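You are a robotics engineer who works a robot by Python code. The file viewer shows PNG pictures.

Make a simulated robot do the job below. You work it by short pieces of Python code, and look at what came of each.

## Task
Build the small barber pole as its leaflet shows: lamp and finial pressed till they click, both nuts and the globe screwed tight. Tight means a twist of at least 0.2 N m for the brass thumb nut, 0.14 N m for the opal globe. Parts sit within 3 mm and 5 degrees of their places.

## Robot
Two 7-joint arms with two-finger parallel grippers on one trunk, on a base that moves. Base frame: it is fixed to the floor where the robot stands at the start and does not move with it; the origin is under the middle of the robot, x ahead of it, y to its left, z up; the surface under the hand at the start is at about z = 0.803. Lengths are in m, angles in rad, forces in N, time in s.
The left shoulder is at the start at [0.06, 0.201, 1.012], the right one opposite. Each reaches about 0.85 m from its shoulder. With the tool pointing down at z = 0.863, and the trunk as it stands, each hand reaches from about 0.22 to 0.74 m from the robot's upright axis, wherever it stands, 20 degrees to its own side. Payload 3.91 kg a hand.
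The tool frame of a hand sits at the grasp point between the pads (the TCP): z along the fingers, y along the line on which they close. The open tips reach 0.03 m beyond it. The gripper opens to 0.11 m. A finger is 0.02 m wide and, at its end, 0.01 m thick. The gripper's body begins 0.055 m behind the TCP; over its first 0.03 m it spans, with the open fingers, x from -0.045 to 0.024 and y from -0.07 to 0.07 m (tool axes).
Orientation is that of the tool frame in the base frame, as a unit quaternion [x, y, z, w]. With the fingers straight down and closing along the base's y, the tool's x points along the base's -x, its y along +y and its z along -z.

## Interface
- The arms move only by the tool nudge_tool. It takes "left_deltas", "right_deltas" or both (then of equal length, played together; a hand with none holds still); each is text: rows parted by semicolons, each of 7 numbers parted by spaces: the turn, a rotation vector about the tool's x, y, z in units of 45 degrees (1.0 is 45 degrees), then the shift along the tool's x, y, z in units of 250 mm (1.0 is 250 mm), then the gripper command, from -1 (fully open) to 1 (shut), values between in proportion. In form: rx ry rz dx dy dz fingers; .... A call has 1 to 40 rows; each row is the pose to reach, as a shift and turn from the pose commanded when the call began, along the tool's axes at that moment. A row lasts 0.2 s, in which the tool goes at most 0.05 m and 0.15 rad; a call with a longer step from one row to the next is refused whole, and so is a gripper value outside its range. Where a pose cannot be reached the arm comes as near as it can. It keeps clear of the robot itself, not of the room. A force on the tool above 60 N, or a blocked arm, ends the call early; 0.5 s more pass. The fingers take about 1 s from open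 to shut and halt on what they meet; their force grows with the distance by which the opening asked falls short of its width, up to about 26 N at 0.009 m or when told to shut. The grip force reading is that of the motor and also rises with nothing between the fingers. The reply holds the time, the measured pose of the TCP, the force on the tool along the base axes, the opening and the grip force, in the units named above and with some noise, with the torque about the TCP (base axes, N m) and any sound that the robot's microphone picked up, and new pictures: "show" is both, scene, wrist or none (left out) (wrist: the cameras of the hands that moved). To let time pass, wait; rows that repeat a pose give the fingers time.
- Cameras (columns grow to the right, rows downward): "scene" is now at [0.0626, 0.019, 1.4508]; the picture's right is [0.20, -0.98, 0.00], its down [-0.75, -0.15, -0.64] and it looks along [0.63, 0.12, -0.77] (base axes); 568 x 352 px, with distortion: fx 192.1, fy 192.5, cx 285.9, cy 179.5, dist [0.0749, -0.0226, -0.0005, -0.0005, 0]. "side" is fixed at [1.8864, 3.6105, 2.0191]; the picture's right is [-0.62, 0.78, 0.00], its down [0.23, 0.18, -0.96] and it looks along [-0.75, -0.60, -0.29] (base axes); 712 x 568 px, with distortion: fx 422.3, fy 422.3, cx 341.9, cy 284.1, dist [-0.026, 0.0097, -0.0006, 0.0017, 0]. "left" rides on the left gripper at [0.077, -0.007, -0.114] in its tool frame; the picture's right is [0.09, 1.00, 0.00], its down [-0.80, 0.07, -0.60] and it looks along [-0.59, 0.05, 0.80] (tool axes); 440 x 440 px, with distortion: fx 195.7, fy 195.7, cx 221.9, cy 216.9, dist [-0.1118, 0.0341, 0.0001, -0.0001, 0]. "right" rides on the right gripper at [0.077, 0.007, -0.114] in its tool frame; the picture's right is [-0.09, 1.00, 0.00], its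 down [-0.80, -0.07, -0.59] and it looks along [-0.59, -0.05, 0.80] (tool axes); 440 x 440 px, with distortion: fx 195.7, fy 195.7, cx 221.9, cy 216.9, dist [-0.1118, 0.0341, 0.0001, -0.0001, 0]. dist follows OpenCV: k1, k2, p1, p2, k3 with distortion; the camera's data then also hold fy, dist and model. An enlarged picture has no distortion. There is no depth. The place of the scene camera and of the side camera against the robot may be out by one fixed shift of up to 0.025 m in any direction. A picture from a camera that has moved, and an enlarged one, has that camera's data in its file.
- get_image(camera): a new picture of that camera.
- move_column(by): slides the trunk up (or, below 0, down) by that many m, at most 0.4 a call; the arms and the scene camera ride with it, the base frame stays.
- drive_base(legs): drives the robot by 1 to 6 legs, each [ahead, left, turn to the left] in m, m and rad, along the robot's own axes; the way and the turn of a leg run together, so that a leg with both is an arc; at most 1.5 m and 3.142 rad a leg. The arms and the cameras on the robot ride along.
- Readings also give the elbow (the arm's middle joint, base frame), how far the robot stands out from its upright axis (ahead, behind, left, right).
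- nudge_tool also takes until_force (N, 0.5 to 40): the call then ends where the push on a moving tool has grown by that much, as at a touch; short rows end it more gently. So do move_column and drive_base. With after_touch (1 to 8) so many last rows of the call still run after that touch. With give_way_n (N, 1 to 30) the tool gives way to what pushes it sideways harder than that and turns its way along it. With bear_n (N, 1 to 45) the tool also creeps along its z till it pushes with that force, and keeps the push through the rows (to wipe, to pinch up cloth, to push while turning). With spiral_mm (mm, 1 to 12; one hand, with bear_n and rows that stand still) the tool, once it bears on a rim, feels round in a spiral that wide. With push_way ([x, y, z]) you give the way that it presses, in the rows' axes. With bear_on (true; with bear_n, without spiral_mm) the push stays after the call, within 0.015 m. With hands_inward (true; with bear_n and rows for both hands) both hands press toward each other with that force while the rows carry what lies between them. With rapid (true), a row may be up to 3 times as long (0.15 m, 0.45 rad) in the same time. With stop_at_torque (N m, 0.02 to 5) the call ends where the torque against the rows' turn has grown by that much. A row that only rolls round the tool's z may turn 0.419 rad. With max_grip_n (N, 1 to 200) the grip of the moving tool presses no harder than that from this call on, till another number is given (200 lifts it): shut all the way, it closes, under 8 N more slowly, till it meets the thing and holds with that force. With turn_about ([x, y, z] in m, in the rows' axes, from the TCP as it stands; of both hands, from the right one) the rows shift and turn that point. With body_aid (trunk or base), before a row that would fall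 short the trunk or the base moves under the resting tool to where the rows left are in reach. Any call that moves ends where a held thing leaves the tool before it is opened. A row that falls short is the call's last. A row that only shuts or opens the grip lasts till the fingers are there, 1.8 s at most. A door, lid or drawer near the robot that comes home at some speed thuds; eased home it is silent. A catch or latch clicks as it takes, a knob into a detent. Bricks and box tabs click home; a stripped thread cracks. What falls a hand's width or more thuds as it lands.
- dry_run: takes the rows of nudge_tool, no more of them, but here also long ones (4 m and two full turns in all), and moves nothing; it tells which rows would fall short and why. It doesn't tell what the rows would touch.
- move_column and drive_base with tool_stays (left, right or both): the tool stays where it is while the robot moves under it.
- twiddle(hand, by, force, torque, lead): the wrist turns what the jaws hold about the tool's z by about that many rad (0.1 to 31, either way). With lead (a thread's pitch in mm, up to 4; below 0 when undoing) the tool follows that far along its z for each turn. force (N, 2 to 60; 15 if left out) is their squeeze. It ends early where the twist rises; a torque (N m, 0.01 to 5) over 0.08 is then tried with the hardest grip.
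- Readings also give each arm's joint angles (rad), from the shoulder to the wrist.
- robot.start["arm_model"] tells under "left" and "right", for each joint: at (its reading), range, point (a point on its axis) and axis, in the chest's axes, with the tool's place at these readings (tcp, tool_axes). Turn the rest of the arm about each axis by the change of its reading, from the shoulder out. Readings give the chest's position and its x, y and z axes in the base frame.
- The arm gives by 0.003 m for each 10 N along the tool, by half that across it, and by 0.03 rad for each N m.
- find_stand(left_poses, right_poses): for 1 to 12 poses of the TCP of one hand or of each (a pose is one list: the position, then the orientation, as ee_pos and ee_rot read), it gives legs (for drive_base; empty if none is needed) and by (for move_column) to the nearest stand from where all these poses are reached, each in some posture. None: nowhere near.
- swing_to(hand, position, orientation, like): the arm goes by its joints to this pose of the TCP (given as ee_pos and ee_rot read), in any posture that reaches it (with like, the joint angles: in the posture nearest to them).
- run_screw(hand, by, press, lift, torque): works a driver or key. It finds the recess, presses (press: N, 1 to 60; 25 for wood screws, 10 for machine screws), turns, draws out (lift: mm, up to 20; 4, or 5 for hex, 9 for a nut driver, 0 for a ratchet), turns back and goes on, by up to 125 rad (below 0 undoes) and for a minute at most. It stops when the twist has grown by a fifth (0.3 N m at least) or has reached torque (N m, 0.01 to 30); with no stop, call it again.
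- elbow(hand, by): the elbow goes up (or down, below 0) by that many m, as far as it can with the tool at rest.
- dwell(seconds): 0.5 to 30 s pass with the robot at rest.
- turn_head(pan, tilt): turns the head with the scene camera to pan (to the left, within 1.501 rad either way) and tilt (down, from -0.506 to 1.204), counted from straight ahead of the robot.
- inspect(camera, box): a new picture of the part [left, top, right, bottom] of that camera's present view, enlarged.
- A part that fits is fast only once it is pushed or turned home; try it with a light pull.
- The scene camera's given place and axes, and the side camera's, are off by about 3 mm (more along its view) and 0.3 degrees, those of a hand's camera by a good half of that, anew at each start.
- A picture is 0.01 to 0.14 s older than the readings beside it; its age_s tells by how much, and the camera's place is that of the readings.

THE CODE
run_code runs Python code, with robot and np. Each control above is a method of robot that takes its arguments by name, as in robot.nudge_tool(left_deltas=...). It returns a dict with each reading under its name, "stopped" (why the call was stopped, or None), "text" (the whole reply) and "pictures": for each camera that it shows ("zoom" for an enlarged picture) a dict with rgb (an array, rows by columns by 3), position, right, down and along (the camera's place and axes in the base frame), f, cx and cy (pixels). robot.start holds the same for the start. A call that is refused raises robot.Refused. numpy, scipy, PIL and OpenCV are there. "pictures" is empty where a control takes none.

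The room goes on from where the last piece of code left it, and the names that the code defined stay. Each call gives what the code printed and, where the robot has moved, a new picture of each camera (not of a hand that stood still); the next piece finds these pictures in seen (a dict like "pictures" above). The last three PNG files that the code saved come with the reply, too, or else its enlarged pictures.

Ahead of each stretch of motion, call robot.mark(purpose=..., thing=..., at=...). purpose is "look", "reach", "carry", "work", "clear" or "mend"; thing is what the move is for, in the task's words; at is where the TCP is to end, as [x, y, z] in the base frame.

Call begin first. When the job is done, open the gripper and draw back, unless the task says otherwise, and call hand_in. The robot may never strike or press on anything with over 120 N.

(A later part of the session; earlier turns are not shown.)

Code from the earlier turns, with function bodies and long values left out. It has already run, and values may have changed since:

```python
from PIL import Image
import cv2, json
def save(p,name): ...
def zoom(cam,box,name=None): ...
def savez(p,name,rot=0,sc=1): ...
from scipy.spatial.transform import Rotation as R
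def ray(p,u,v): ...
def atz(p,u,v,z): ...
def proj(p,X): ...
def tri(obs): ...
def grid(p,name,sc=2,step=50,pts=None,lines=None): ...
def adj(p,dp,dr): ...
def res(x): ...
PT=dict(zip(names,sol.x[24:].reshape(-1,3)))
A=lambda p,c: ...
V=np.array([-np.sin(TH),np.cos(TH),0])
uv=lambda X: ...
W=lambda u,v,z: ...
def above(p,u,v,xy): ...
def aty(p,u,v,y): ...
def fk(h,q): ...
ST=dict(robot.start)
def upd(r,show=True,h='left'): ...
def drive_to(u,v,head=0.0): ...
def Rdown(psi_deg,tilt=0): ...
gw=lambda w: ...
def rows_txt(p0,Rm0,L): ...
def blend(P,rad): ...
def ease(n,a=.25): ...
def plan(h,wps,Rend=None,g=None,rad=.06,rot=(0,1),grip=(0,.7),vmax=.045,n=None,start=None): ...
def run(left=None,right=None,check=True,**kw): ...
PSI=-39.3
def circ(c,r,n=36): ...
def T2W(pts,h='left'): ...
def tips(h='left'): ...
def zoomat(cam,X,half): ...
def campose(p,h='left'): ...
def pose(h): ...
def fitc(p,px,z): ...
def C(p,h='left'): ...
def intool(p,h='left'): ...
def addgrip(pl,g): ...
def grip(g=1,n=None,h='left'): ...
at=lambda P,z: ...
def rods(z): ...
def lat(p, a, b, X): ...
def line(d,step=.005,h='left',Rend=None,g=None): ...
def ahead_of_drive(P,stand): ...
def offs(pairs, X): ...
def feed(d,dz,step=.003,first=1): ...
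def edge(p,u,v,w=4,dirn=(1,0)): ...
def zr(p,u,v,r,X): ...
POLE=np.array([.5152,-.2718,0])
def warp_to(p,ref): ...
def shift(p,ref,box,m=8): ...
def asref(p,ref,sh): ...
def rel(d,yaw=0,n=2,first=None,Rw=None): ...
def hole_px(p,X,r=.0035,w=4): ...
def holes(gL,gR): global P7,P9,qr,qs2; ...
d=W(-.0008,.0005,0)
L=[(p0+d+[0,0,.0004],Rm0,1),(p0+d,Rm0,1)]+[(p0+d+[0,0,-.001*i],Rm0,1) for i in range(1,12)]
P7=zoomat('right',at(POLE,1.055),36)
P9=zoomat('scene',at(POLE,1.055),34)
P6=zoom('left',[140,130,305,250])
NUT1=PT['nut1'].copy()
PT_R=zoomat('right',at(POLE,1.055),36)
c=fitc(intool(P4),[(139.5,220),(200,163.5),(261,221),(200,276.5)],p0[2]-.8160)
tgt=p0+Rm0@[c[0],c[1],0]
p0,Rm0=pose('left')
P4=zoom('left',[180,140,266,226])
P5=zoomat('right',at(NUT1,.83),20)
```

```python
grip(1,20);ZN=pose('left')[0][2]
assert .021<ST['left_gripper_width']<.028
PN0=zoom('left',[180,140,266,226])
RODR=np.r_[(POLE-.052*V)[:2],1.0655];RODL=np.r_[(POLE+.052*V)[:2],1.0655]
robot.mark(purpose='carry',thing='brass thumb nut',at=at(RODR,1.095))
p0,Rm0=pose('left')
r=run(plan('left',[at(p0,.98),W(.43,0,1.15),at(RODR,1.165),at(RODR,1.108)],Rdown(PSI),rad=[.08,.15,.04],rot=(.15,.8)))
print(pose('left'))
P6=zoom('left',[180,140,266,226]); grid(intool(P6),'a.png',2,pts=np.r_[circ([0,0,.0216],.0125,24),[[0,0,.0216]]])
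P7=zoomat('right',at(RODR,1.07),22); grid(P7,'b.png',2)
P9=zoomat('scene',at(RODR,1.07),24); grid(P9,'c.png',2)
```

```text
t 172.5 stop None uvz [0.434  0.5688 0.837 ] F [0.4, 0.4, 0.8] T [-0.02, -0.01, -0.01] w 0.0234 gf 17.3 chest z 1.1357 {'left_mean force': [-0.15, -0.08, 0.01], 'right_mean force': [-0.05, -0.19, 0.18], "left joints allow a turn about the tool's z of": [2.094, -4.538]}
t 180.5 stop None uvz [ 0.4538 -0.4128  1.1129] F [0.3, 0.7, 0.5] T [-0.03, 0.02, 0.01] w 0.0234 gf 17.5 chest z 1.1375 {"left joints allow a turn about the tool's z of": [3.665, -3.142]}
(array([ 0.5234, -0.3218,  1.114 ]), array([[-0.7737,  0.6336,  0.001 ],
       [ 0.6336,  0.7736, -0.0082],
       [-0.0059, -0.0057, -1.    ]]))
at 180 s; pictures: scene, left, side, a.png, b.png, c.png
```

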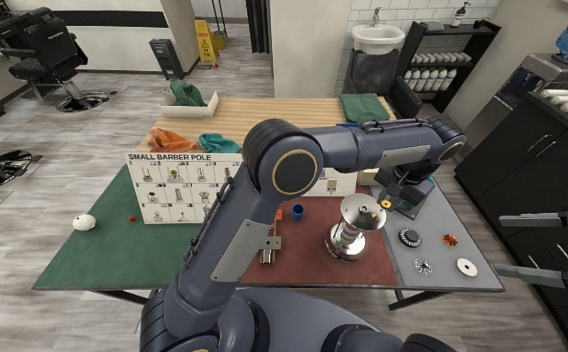

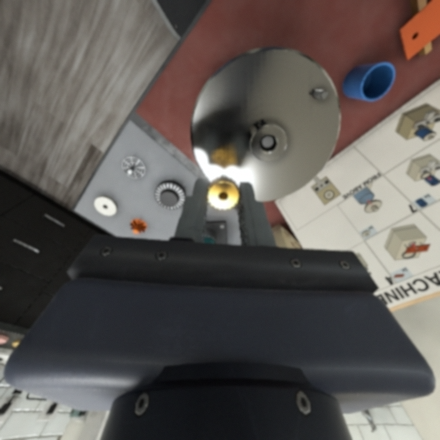

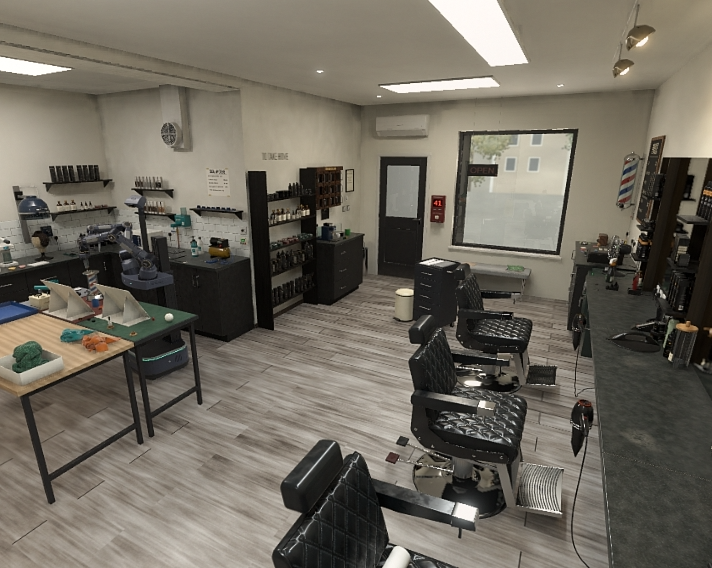

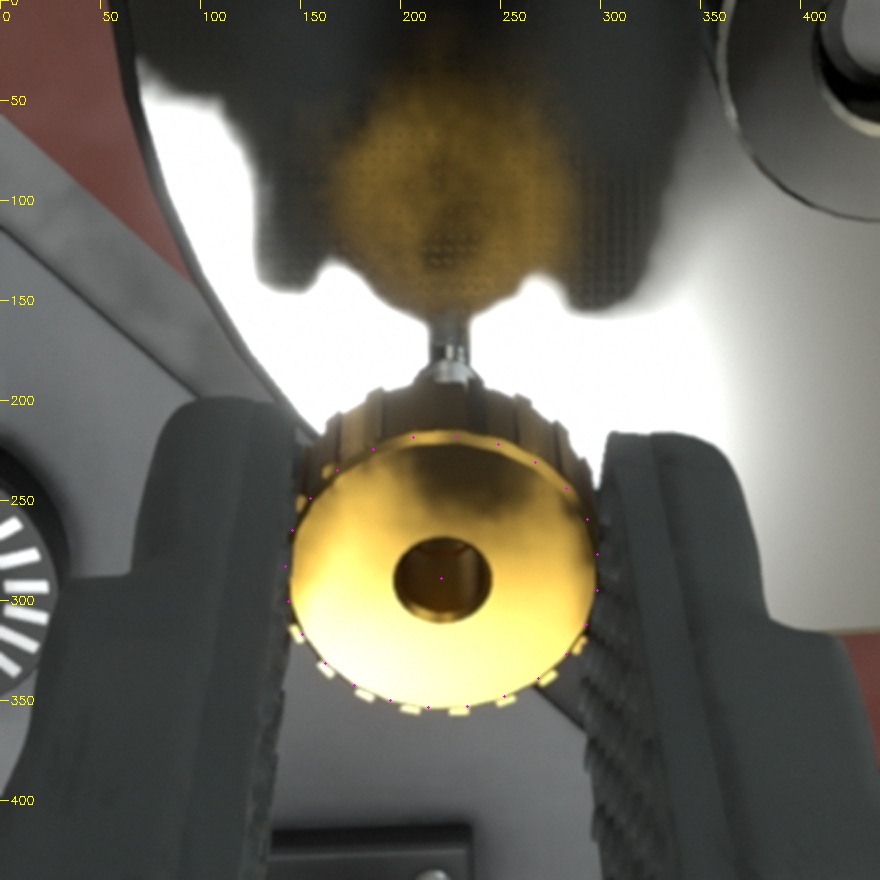

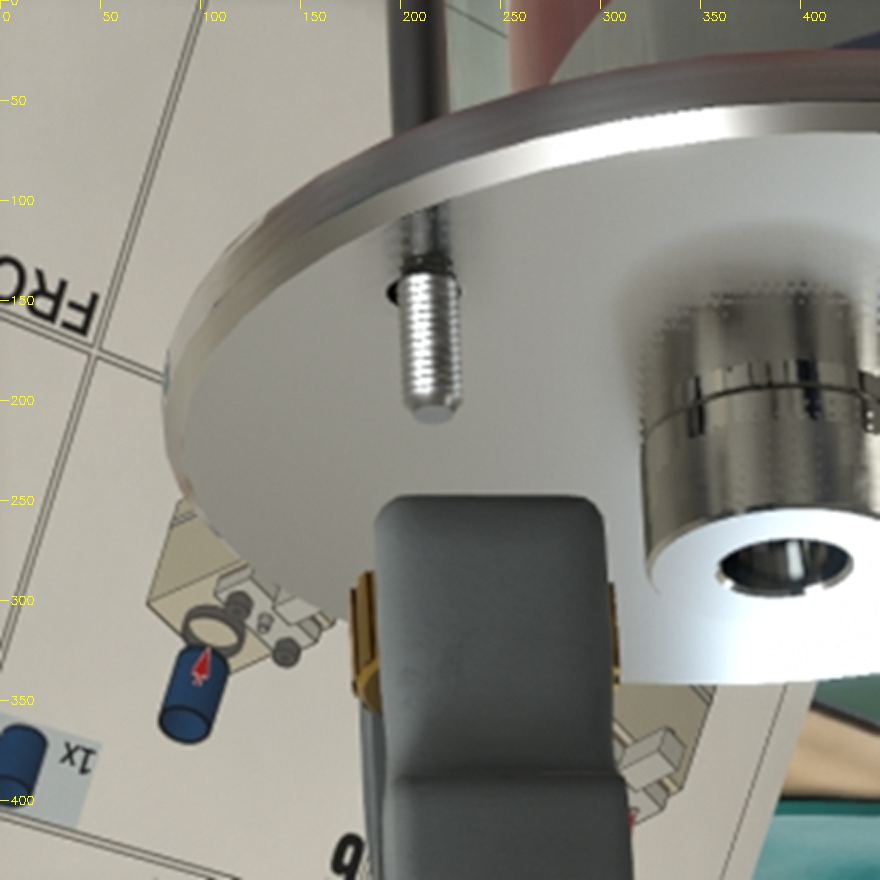

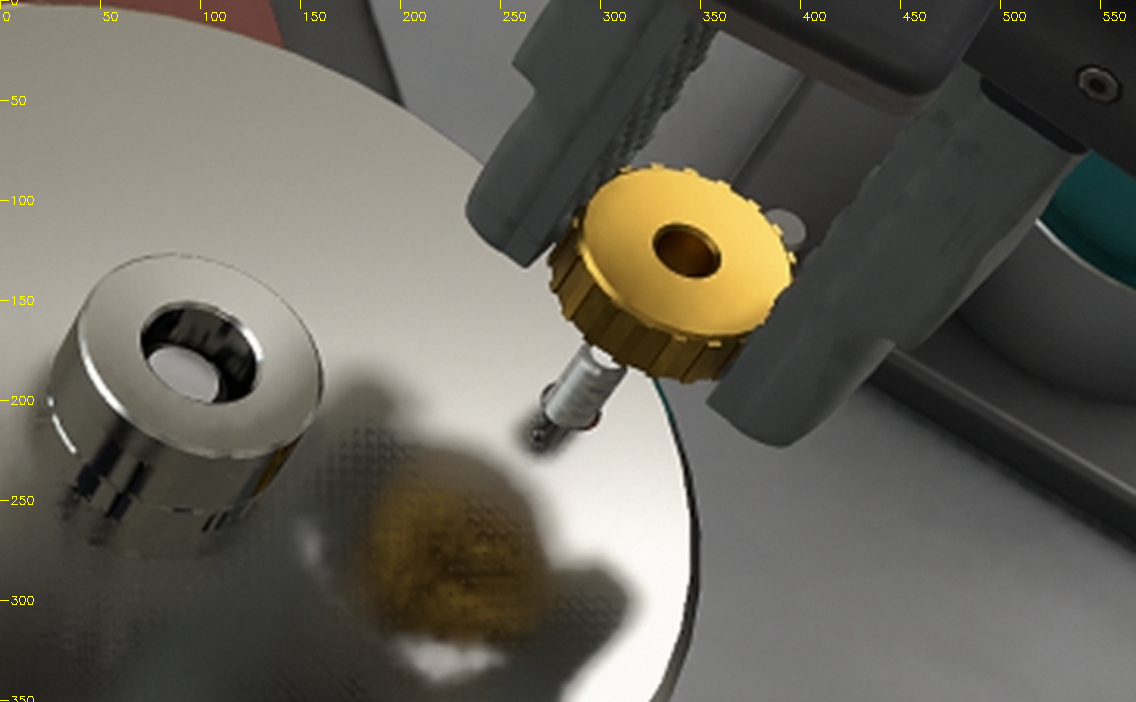

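```python
d=offs([(P7,(200.5,190),(231,190),(175,300),(307.5,300)),(A(P9,0),(301,175),(301,175),(343,125),(343,125)),(C(P6),(225.5,184),(225.5,184),(221.3,289.5),(221.3,289.5))],RODR)
print(d)
T1=tri([(P7,216.3,206.5),(A(P9,0),301,175)])[0];T2=tri([(P7,244.5,338),(A(P9,0),343,125)])[0];print(T1,T2,T1-T2)
def level():
    a=pose('left')[1][:,2]+R.from_quat(ST['left_ee_rot']).as_matrix()[:,2];a/=np.linalg.norm(a);return np.cross(a,[0,0,-1.])
print(level())
d[2]=-(T2[2]-T1[2]-.012-.003)
r=run(rel(d,0,4,3,Rw=level()))
print(pose('left'))
P6=zoom('left',[180,140,266,226]); grid(intool(P6),'a.png',2)
P7b=zoomat('right',at(RODR,1.07),22); grid(P7b,'b.png',2)
P9b=zoomat('scene',at(RODR,1.07),24); grid(P9b,'c.png',2)
```

```text
target (np.float64(-0.00134), np.float64(0.003)) held (np.float64(0.00274), np.float64(0.01285)) n [-0.8232  0.5677]
  target (np.float64(0.00126), np.float64(0.0)) held (np.float64(0.00011), np.float64(0.0)) n [0.5317 0.8469]
  target (np.float64(0.00097), np.float64(0.0)) held (np.float64(0.00016), np.float64(0.0)) n [0.5624 0.8269]
[ 0.004  -0.0014  0.    ]
[ 0.526  -0.3216  1.0642] [ 0.5217 -0.3204  1.0932] [ 0.0043 -0.0012 -0.0289]
[0.0076 0.0014 0.    ]
t 181.7 stop None uvz [ 0.458  -0.414   1.0984] F [0.2, -0.3, -0.4] T [-0.03, 0.03, 0.02] w 0.0234 gf 17.3 chest z 1.1375 {"left joints allow a turn about the tool's z of": [3.665, -3.142]}
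(array([ 0.5258, -0.3229,  1.0974]), array([[-0.7736,  0.6337, -0.0012],
       [ 0.6337,  0.7736,  0.0037],
       [ 0.0033,  0.0021, -1.    ]]))
at 182 s; pictures: scene, left, side, a.png, b.png, c.png
```

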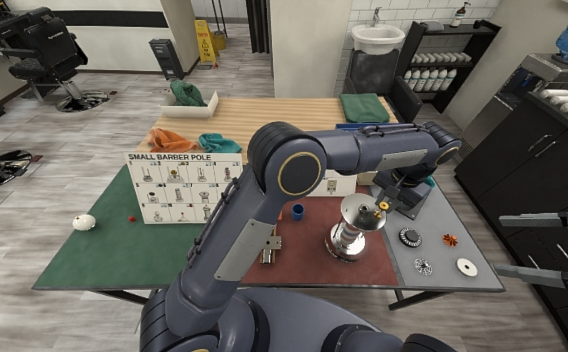

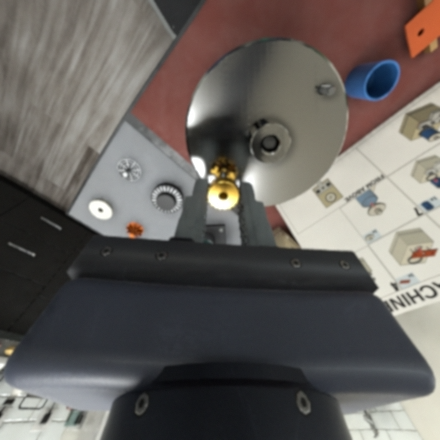

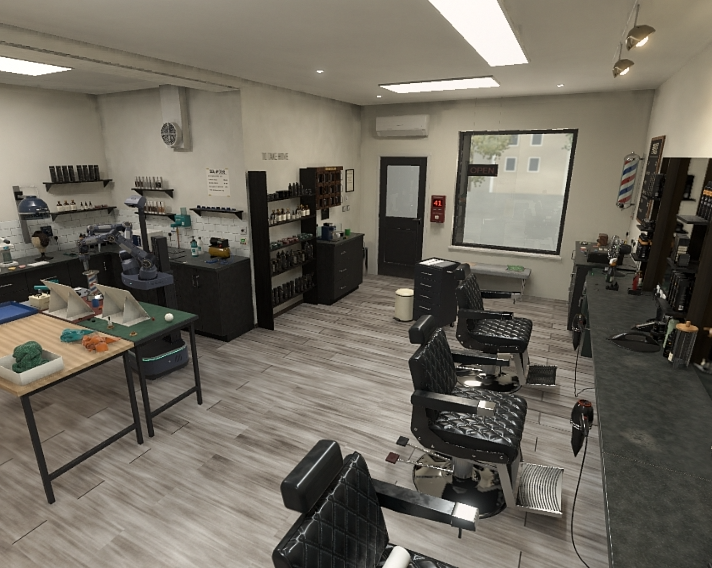

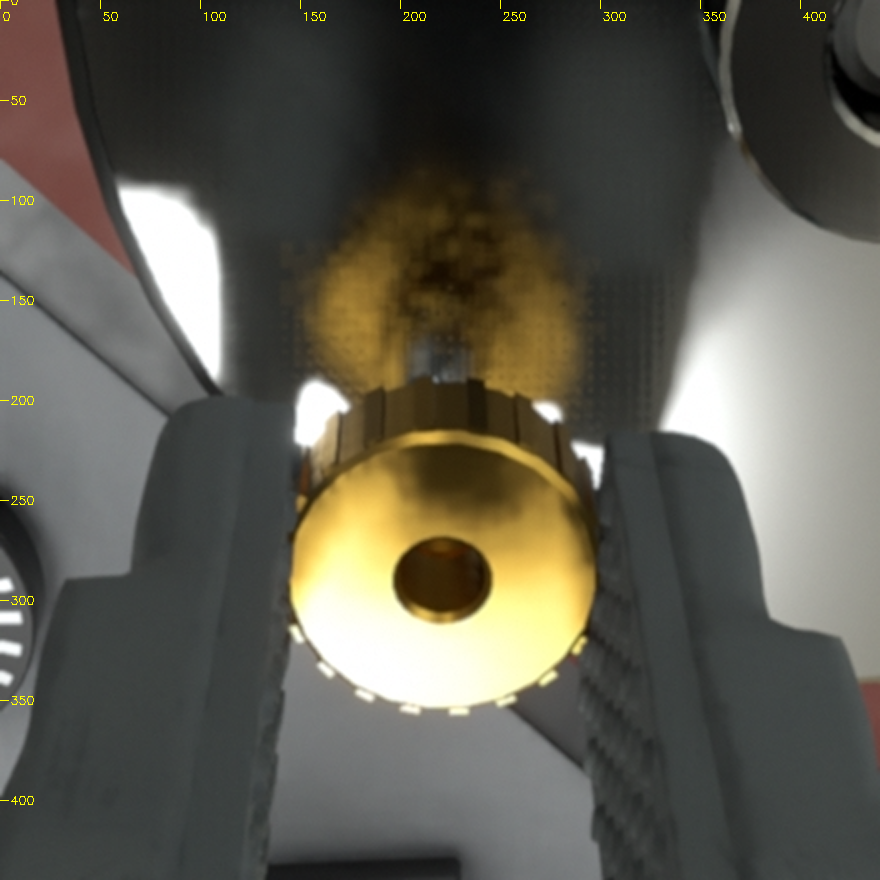

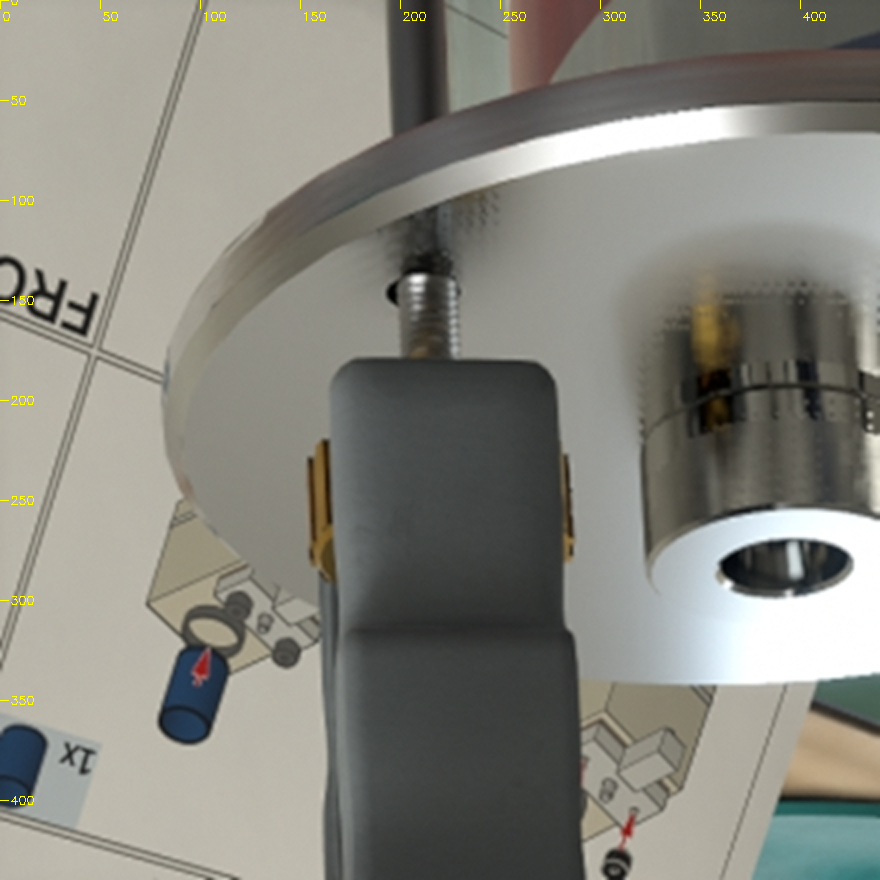

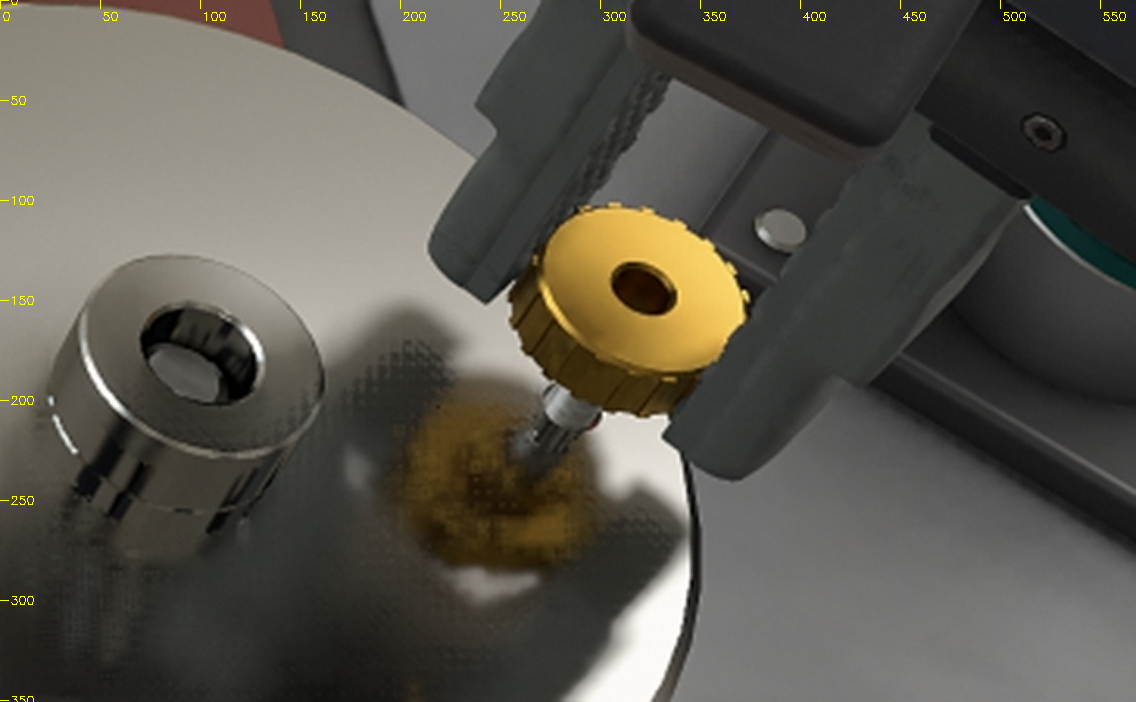

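```python
print(P7['cx'],P7b['cx'],P7['cy'],P7b['cy'],P9['cx'],P9b['cx'],P9['cy'],P9b['cy'])
d=offs([(P7,(200.5,190),(231,190),(153.3,240),(285.5,240)),(A(P9,0),(301,175),(301,175),(322,143.7),(322,143.7))],RODR);print(d)
T2=tri([(P7,221.5,277),(A(P9,0),322,143.7)])[0];print(T1-T2)
d[2]=-.010
r=run(rel(d,0,10,1),until_force=3.5)
print(pose('left'))
P6=zoom('left',[180,140,266,226]); grid(intool(P6),'a.png',2)
P7b=zoomat('right',at(RODR,1.07),22); grid(P7b,'b.png',2)
P9b=zoomat('scene',at(RODR,1.07),24); grid(P9b,'c.png',2)
```

```text
377.6 377.6 663.9 663.9 -819.7 -819.7 -156.4 -156.4
  target (np.float64(-0.00134), np.float64(0.003)) held (np.float64(-0.00101), np.float64(0.01291)) n [-0.8232  0.5677]
  target (np.float64(0.00126), np.float64(0.0)) held (np.float64(0.0015), np.float64(0.0)) n [0.5317 0.8469]
[ 0.0001 -0.0004  0.    ]
[ 0.0003 -0.0004 -0.015 ]
t 184.6 stop stopped in row 10 (left hand): the force on the tool changed by as much as was asked; the commanded pose now lies on the row's line, as far along as the tool got uvz [ 0.4562 -0.415   1.089 ] F [-2.0, -3.5, -1.2] T [-0.11, 0.05, -0.02] w 0.0227 gf 16.2 chest z 1.1375 {"left joints allow a turn about the tool's z of": [3.665, -3.142], 'stopped in row 10 (left hand)': "the force on the tool changed by as much as was asked; the commanded pose now lies on the row's line, as far along as the tool got"}
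(array([ 0.5257, -0.3234,  1.0891]), array([[-0.7735,  0.6338,  0.0032],
       [ 0.6338,  0.7735,  0.0017],
       [-0.0014,  0.0033, -1.    ]]))
at 185 s; pictures: scene, left, side, a.png, b.png, c.png
```

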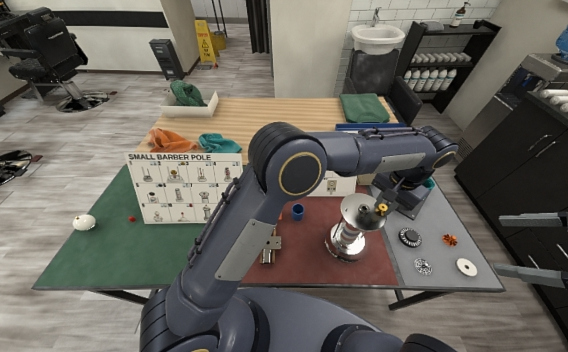

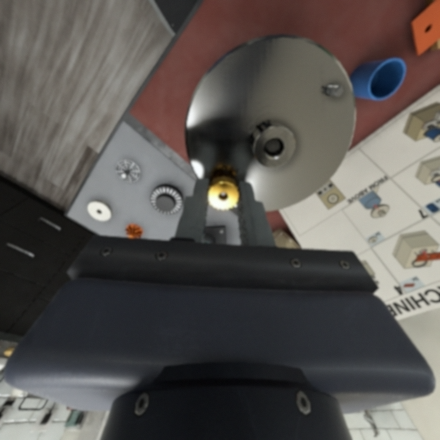

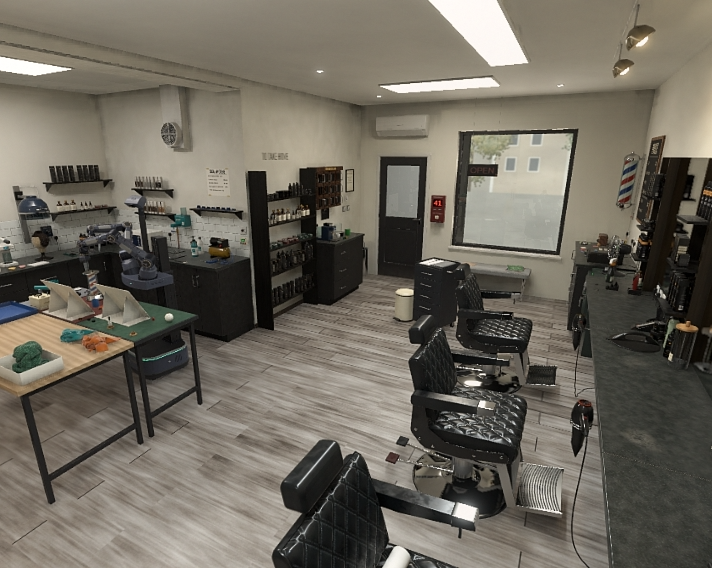

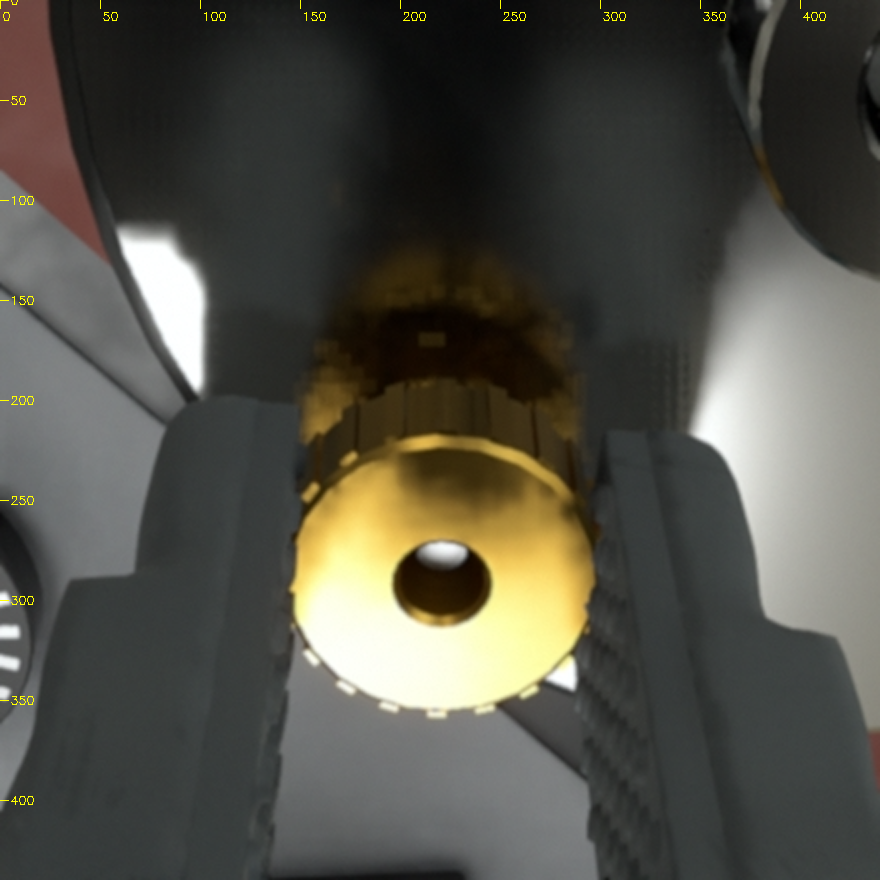

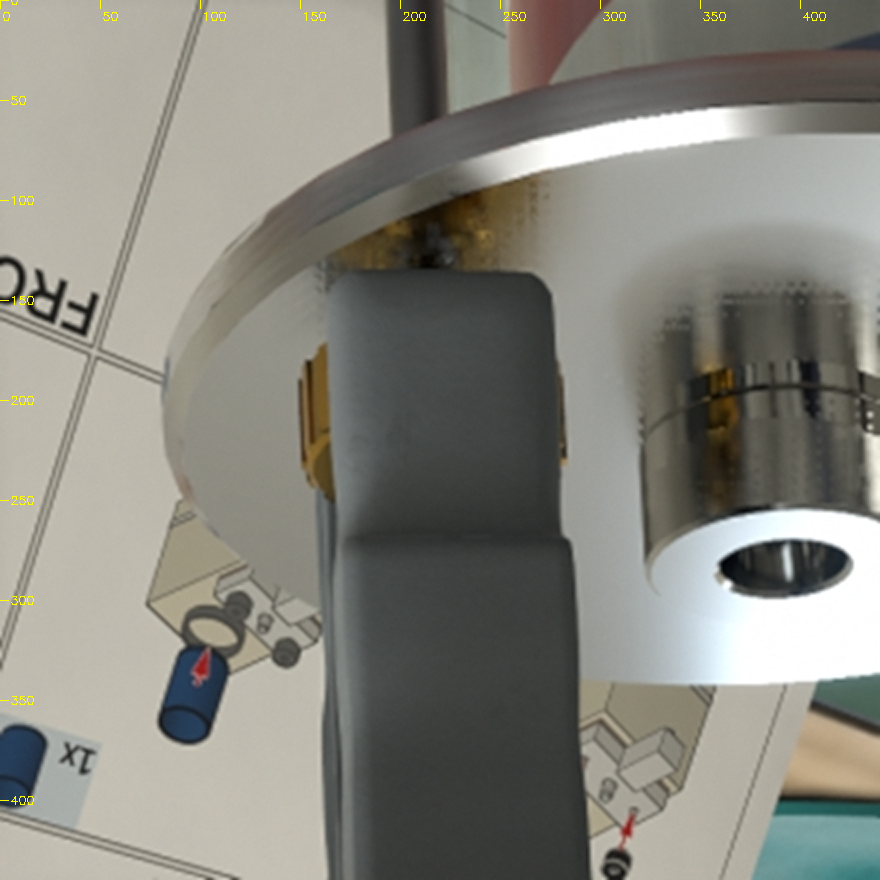

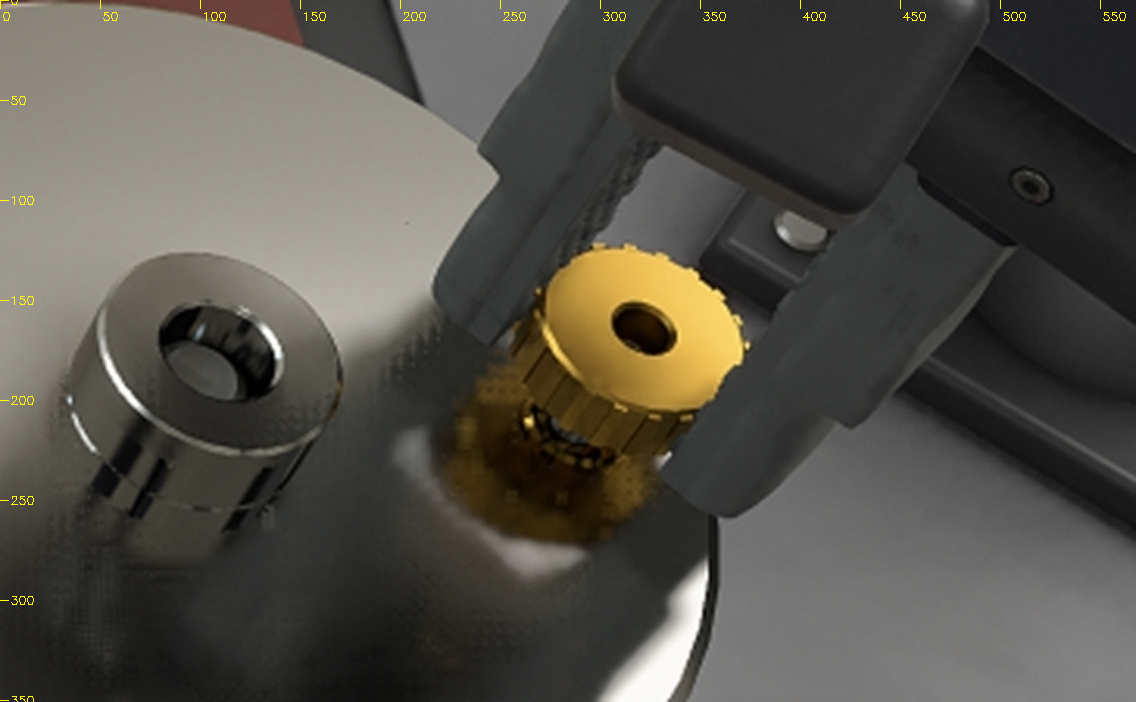

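```python
robot.mark(purpose='work',thing='brass thumb nut',at=at(RODR,1.083))
def base_pics():
    return zoomat('right',at(POLE,.96),62)
r=run(rel([-.0003,-.0005,0],0,1))
r=upd(robot.twiddle(hand='left',by=6.28,force=15,torque=.28,lead=1.0));print(r['text'])
print(pose('left'))
P6=zoom('left',[180,140,266,226]); grid(intool(P6),'a.png',2)
P7c=zoomat('right',at(RODR,1.07),22); grid(P7c,'b.png',2)
P9c=zoomat('scene',at(RODR,1.07),24); grid(P9c,'c.png',2)
```

```text
t 184.9 stop None uvz [ 0.4562 -0.415   1.089 ] F [-1.2, -2.7, -0.9] T [-0.09, 0.06, -0.03] w 0.0227 gf 15.9 chest z 1.1375 {"left joints allow a turn about the tool's z of": [3.665, -3.142]}
t 197.5 stop None uvz [ 0.4575 -0.4143  1.0872] F [-0.1, 0.1, 0.3] T [0.0, -0.02, 0.03] w 0.0359 gf 0.0 chest z 1.1372 {'left_mean force': [-1.2, -0.5, -0.34], 'right_mean force': [0.4, -0.07, 0.26], 'fingers rolled': 6.283, 'strokes': 3}
t: 197.5
left_ee_pos: [0.5262, -0.3226, 1.0872]
left_ee_rot: [0.942, -0.336, -0.002, -0.002]
left_force: [-0.1, 0.1, 0.3]
left_mean force: [-1.2, -0.5, -0.34]
left_ft_torque: [0.0, -0.02, 0.03]
left_gripper_width: 0.0359
left_finger_force: 0.0
left_joint angles: [-0.6, 1.129, 0.595, 1.04, -0.731, 1.456, -2.616]
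left_elbow: [0.4176, -0.0299, 1.3295]
right_ee_pos: [0.396, -0.4914, 1.203]
right_ee_rot: [-0.489, 0.802, 0.179, 0.292]
right_force: [-0.4, -0.3, 0.6]
right_mean force: [0.4, -0.07, 0.26]
right_ft_torque: [-0.03, 0.02, -0.01]
right_gripper_width: 0.1099
right_finger_force: 0.1
right_joint angles: [-0.806, -0.604, -1.014, 1.805, -0.175, 1.422, -1.335]
right_elbow: [0.0277, -0.547, 1.3518]
trunk travel left (down, up): [-0.581, 0.009]
robot x, y, heading: [0.101, -0.1188, -0.005]
stands out: [0.515, 0.287, 0.296, 0.551]
chest position: [0.1059, -0.1191, 1.1372]
chest axes: [[1.0, -0.0059, -0.0012], [0.0059, 1.0, 0.0017], [0.0012, -0.0017, 1.0]]
head pan, tilt: [0.197, 0.874]
fingers rolled: 6.283
strokes: 3
(array([ 0.5254, -0.3227,  1.0885]), array([[ 0.7755, -0.6313, -0.0047],
       [-0.6313, -0.7755,  0.0061],
       [-0.0075, -0.0018, -1.    ]]))
at 198 s; pictures: scene, left, side, a.png, b.png, c.png
```

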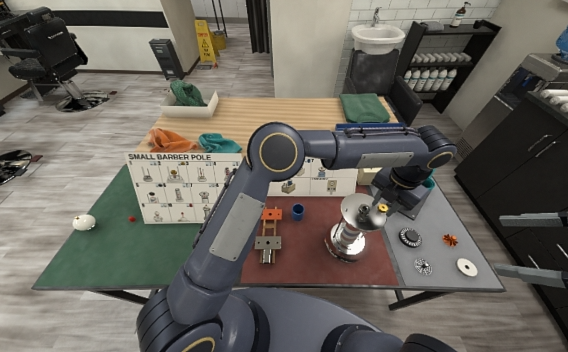

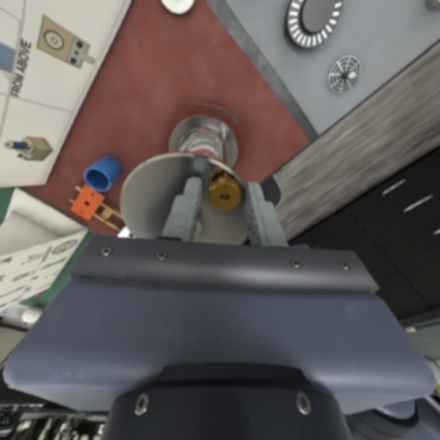

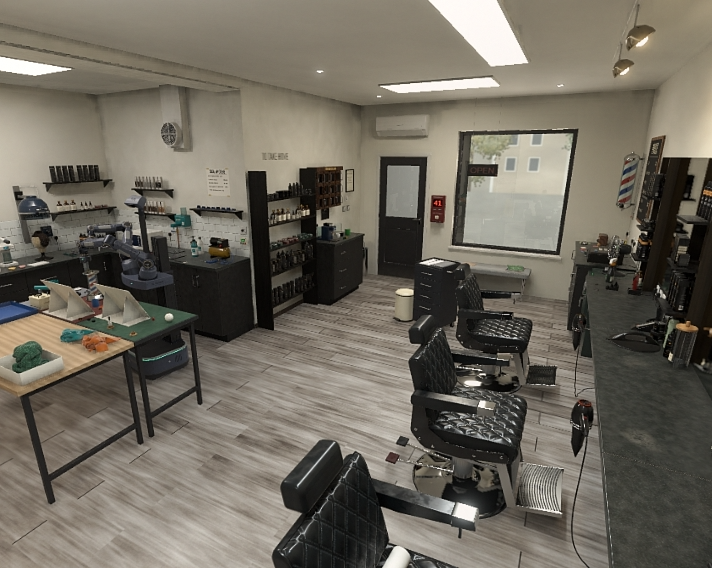

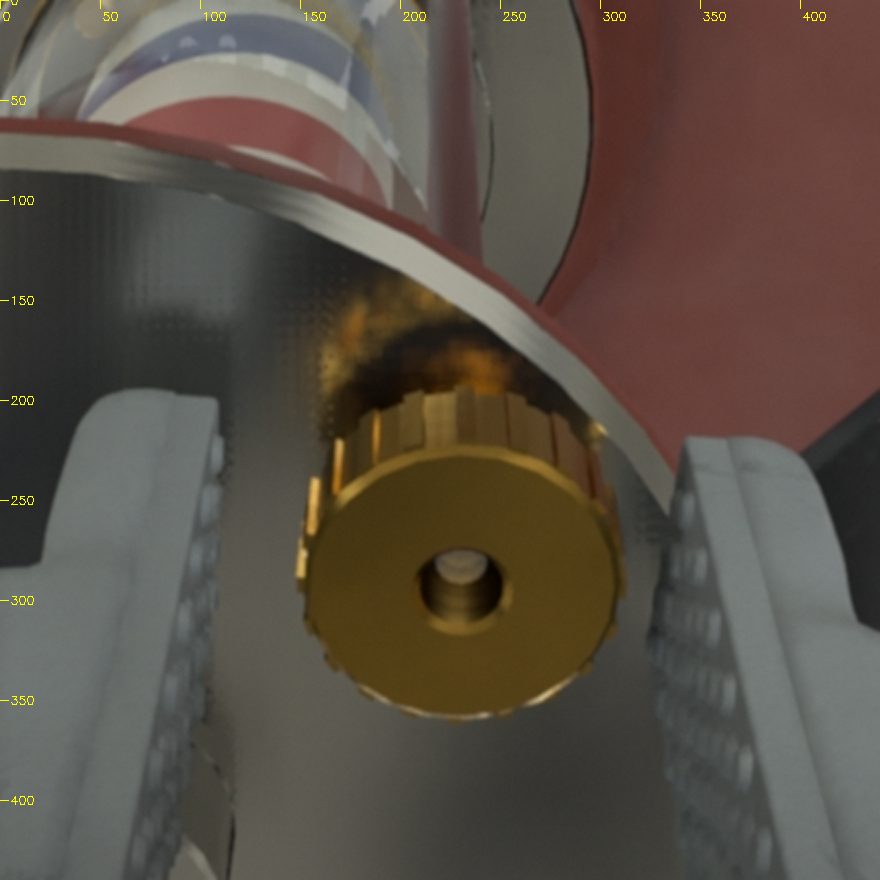

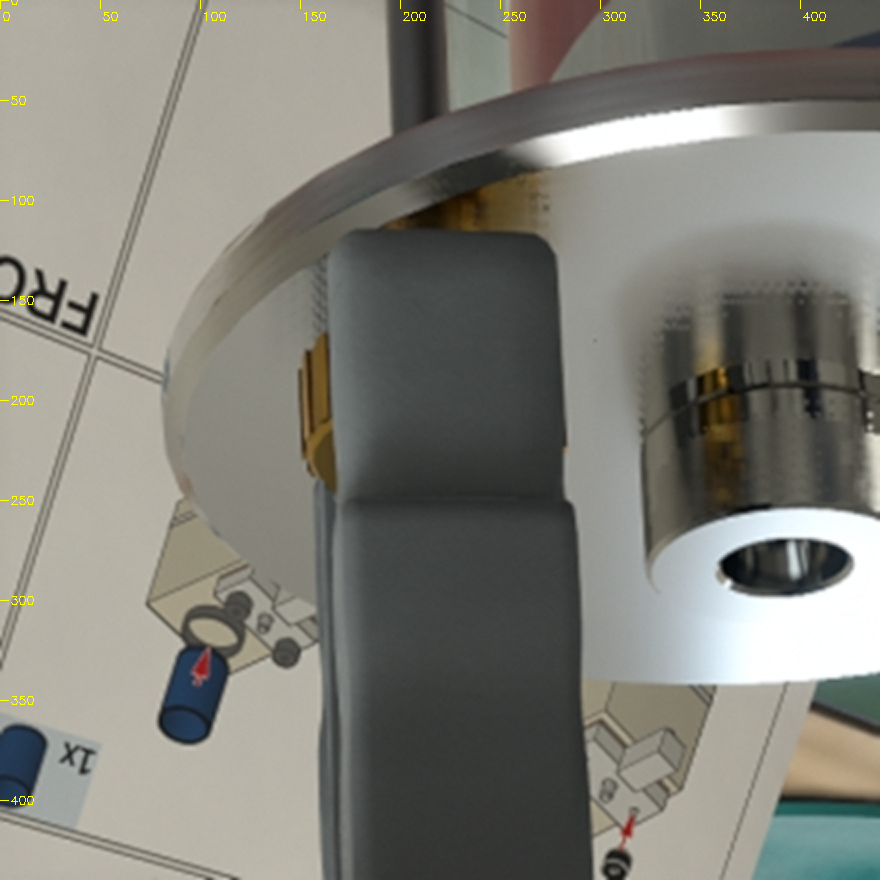

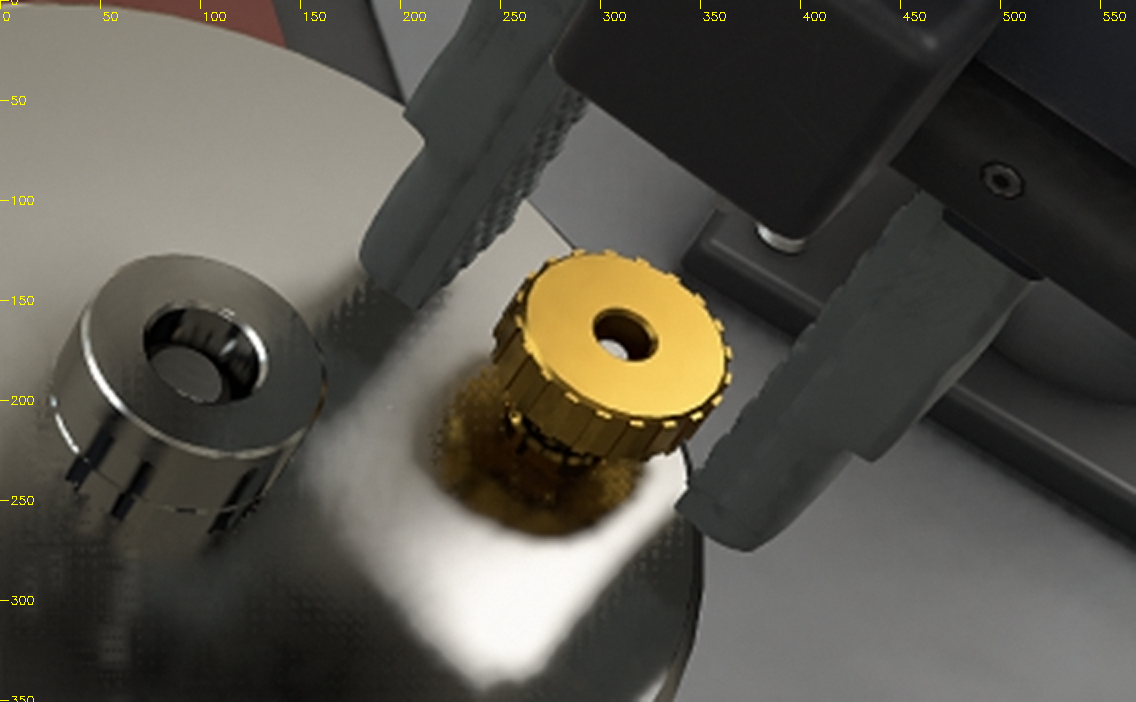

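```python
r=upd(robot.twiddle(hand='left',by=31,force=15,torque=.28,lead=1.0));print(r['text'][-300:])
print(pose('left'))
P6=zoom('left',[180,140,266,226]); grid(intool(P6),'a.png',2)
P7c=zoomat('right',at(RODR,1.07),22); grid(P7c,'b.png',2)
P9c=zoomat('scene',at(RODR,1.07),24); grid(P9c,'c.png',2)
```

```text
t 264.6 stop the twist at the wrist rose to the torque asked for uvz [ 0.4558 -0.4156  1.0877] F [-0.1, 0.7, 0.4] T [0.0, 0.0, -0.03] w 0.0364 gf 0.0 chest z 1.1372 {'left_mean force': [-0.16, 0.71, -0.38], 'right_mean force': [0.28, -0.12, 0.3], 'fingers rolled': 22.34, 'strokes': 10}
 -0.005]
stands out: [0.485, 0.287, 0.297, 0.551]
chest position: [0.1058, -0.1192, 1.1372]
chest axes: [[1.0, -0.006, -0.0011], [0.006, 1.0, 0.0018], [0.0011, -0.0018, 1.0]]
head pan, tilt: [0.197, 0.874]
fingers rolled: 22.34
strokes: 10
stopped: the twist at the wrist rose to the torque asked for
(array([ 0.524 , -0.3232,  1.0875]), array([[-0.3749,  0.9271, -0.0061],
       [ 0.9269,  0.3749,  0.0153],
       [ 0.0165,  0.0001, -0.9999]]))
at 265 s; pictures: scene, left, side, a.png, b.png, c.png
```

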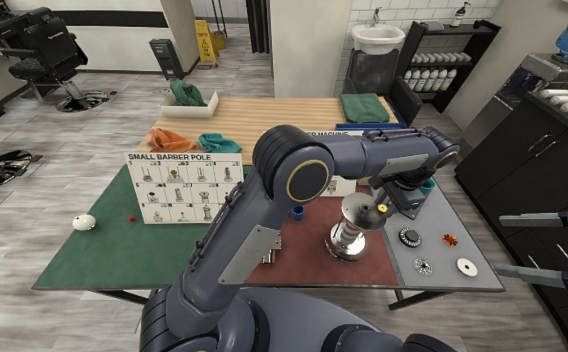

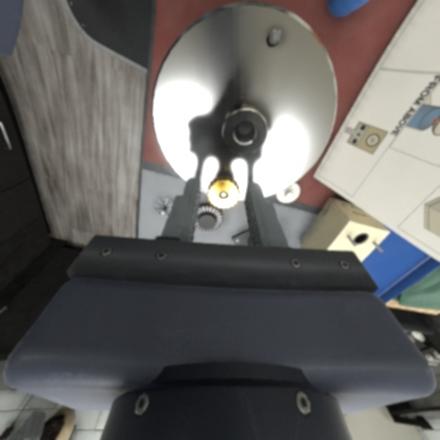

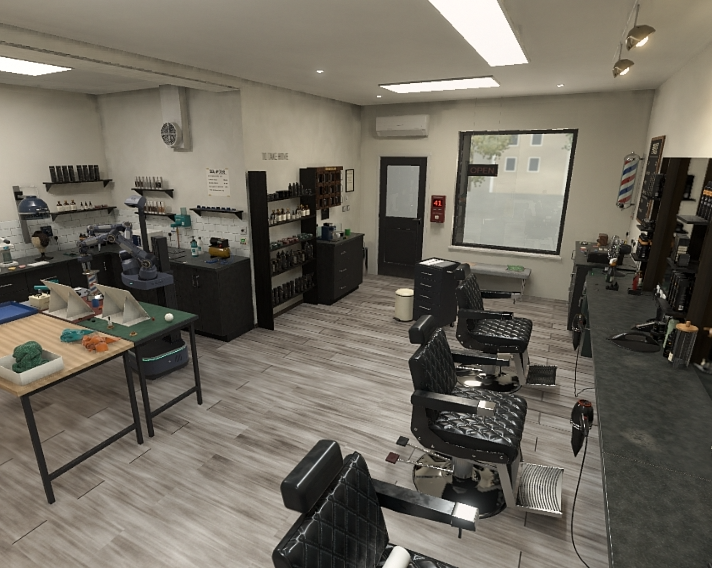

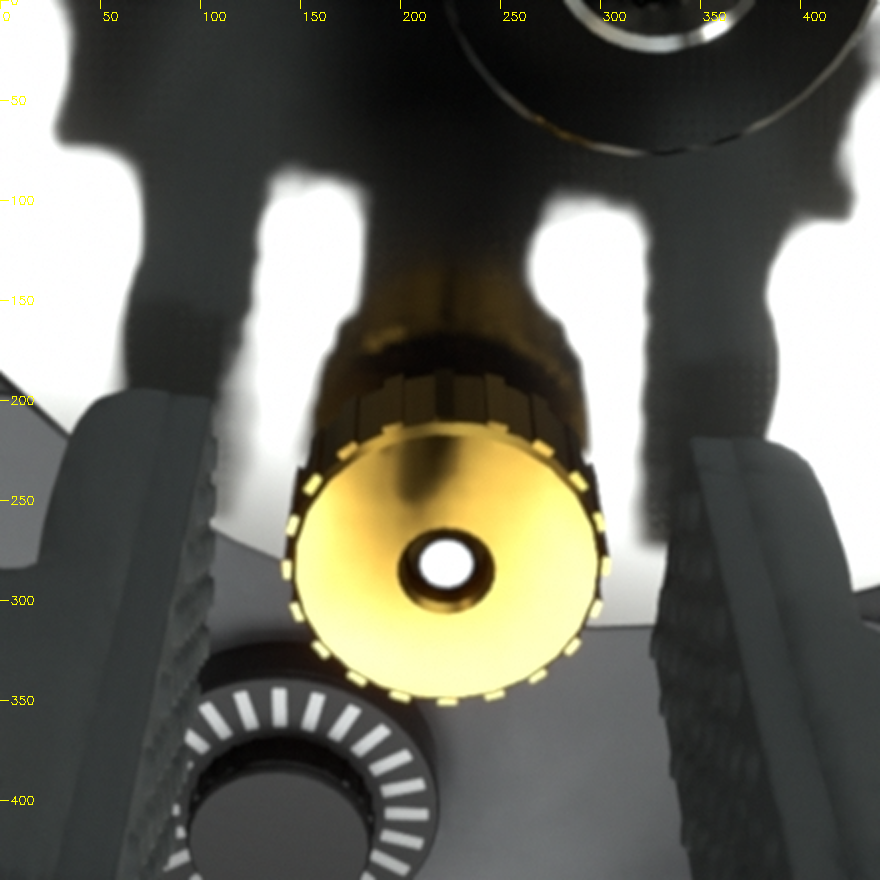

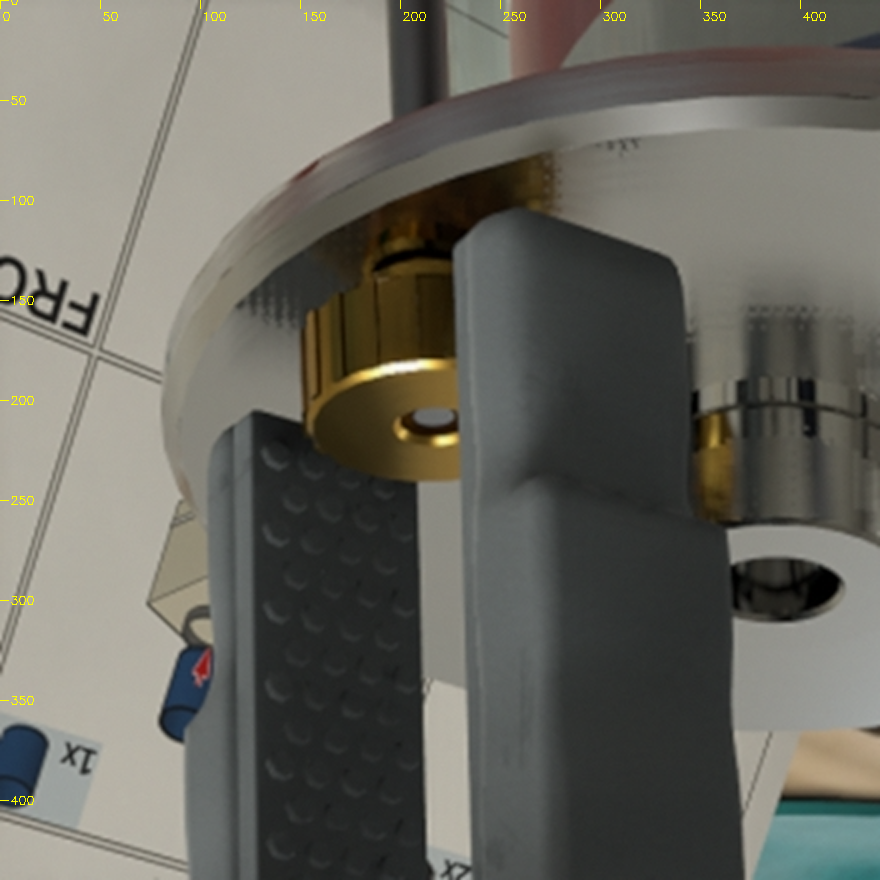

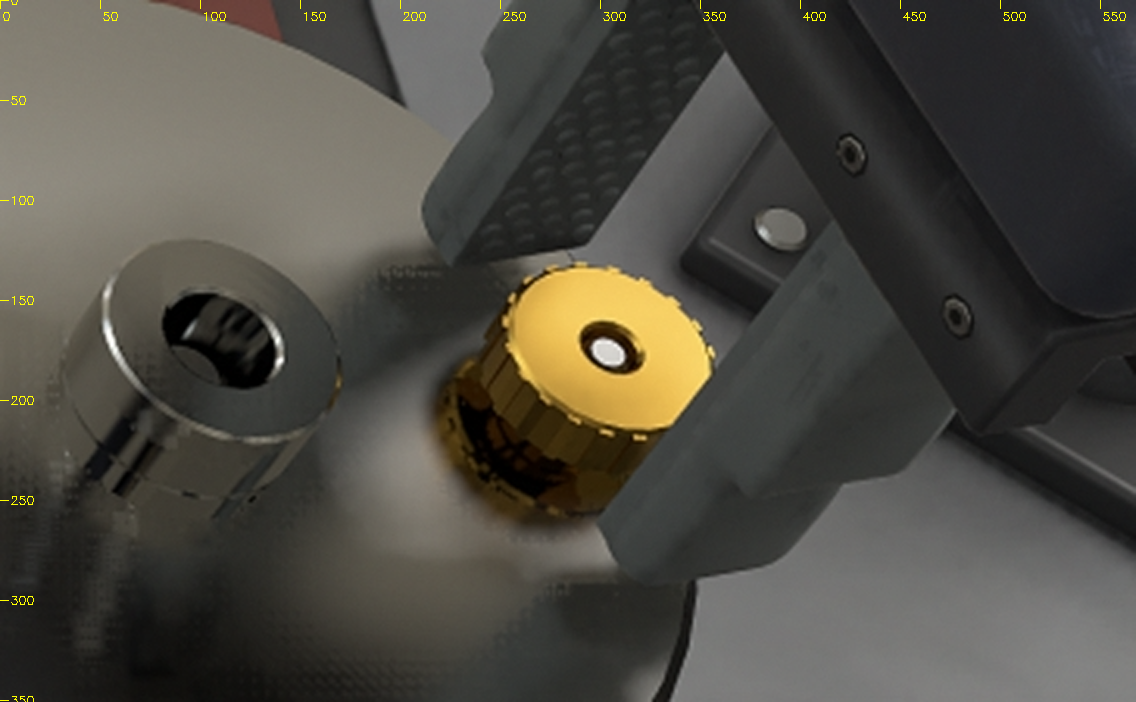

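```python
PT_R2=zoomat('right',at(POLE,1.055),36);PT_S2=zoomat('scene',at(POLE,1.055),34)
def sbs(ps,name,sc=1.6):
    Image.fromarray(np.hstack([cv2.resize(np.asarray(p['rgb']).astype(np.uint8),None,fx=sc,fy=sc,interpolation=cv2.INTER_CUBIC) for p in ps])).save(name)
sbs([PT_R,PT_R2],'a.png',1.7);grid(PT_S2,'b.png',2)
P8c=zoomat('side',at(POLE,1.03),12); grid(A(P8c,1),'c.png',1.5)
print(PT_R['cx'],PT_R2['cx'],PT_R['cy'],PT_R2['cy'])
```

```text
212.9 207.0 481.2 487.1
at 265 s; pictures: a.png, b.png, c.png
```

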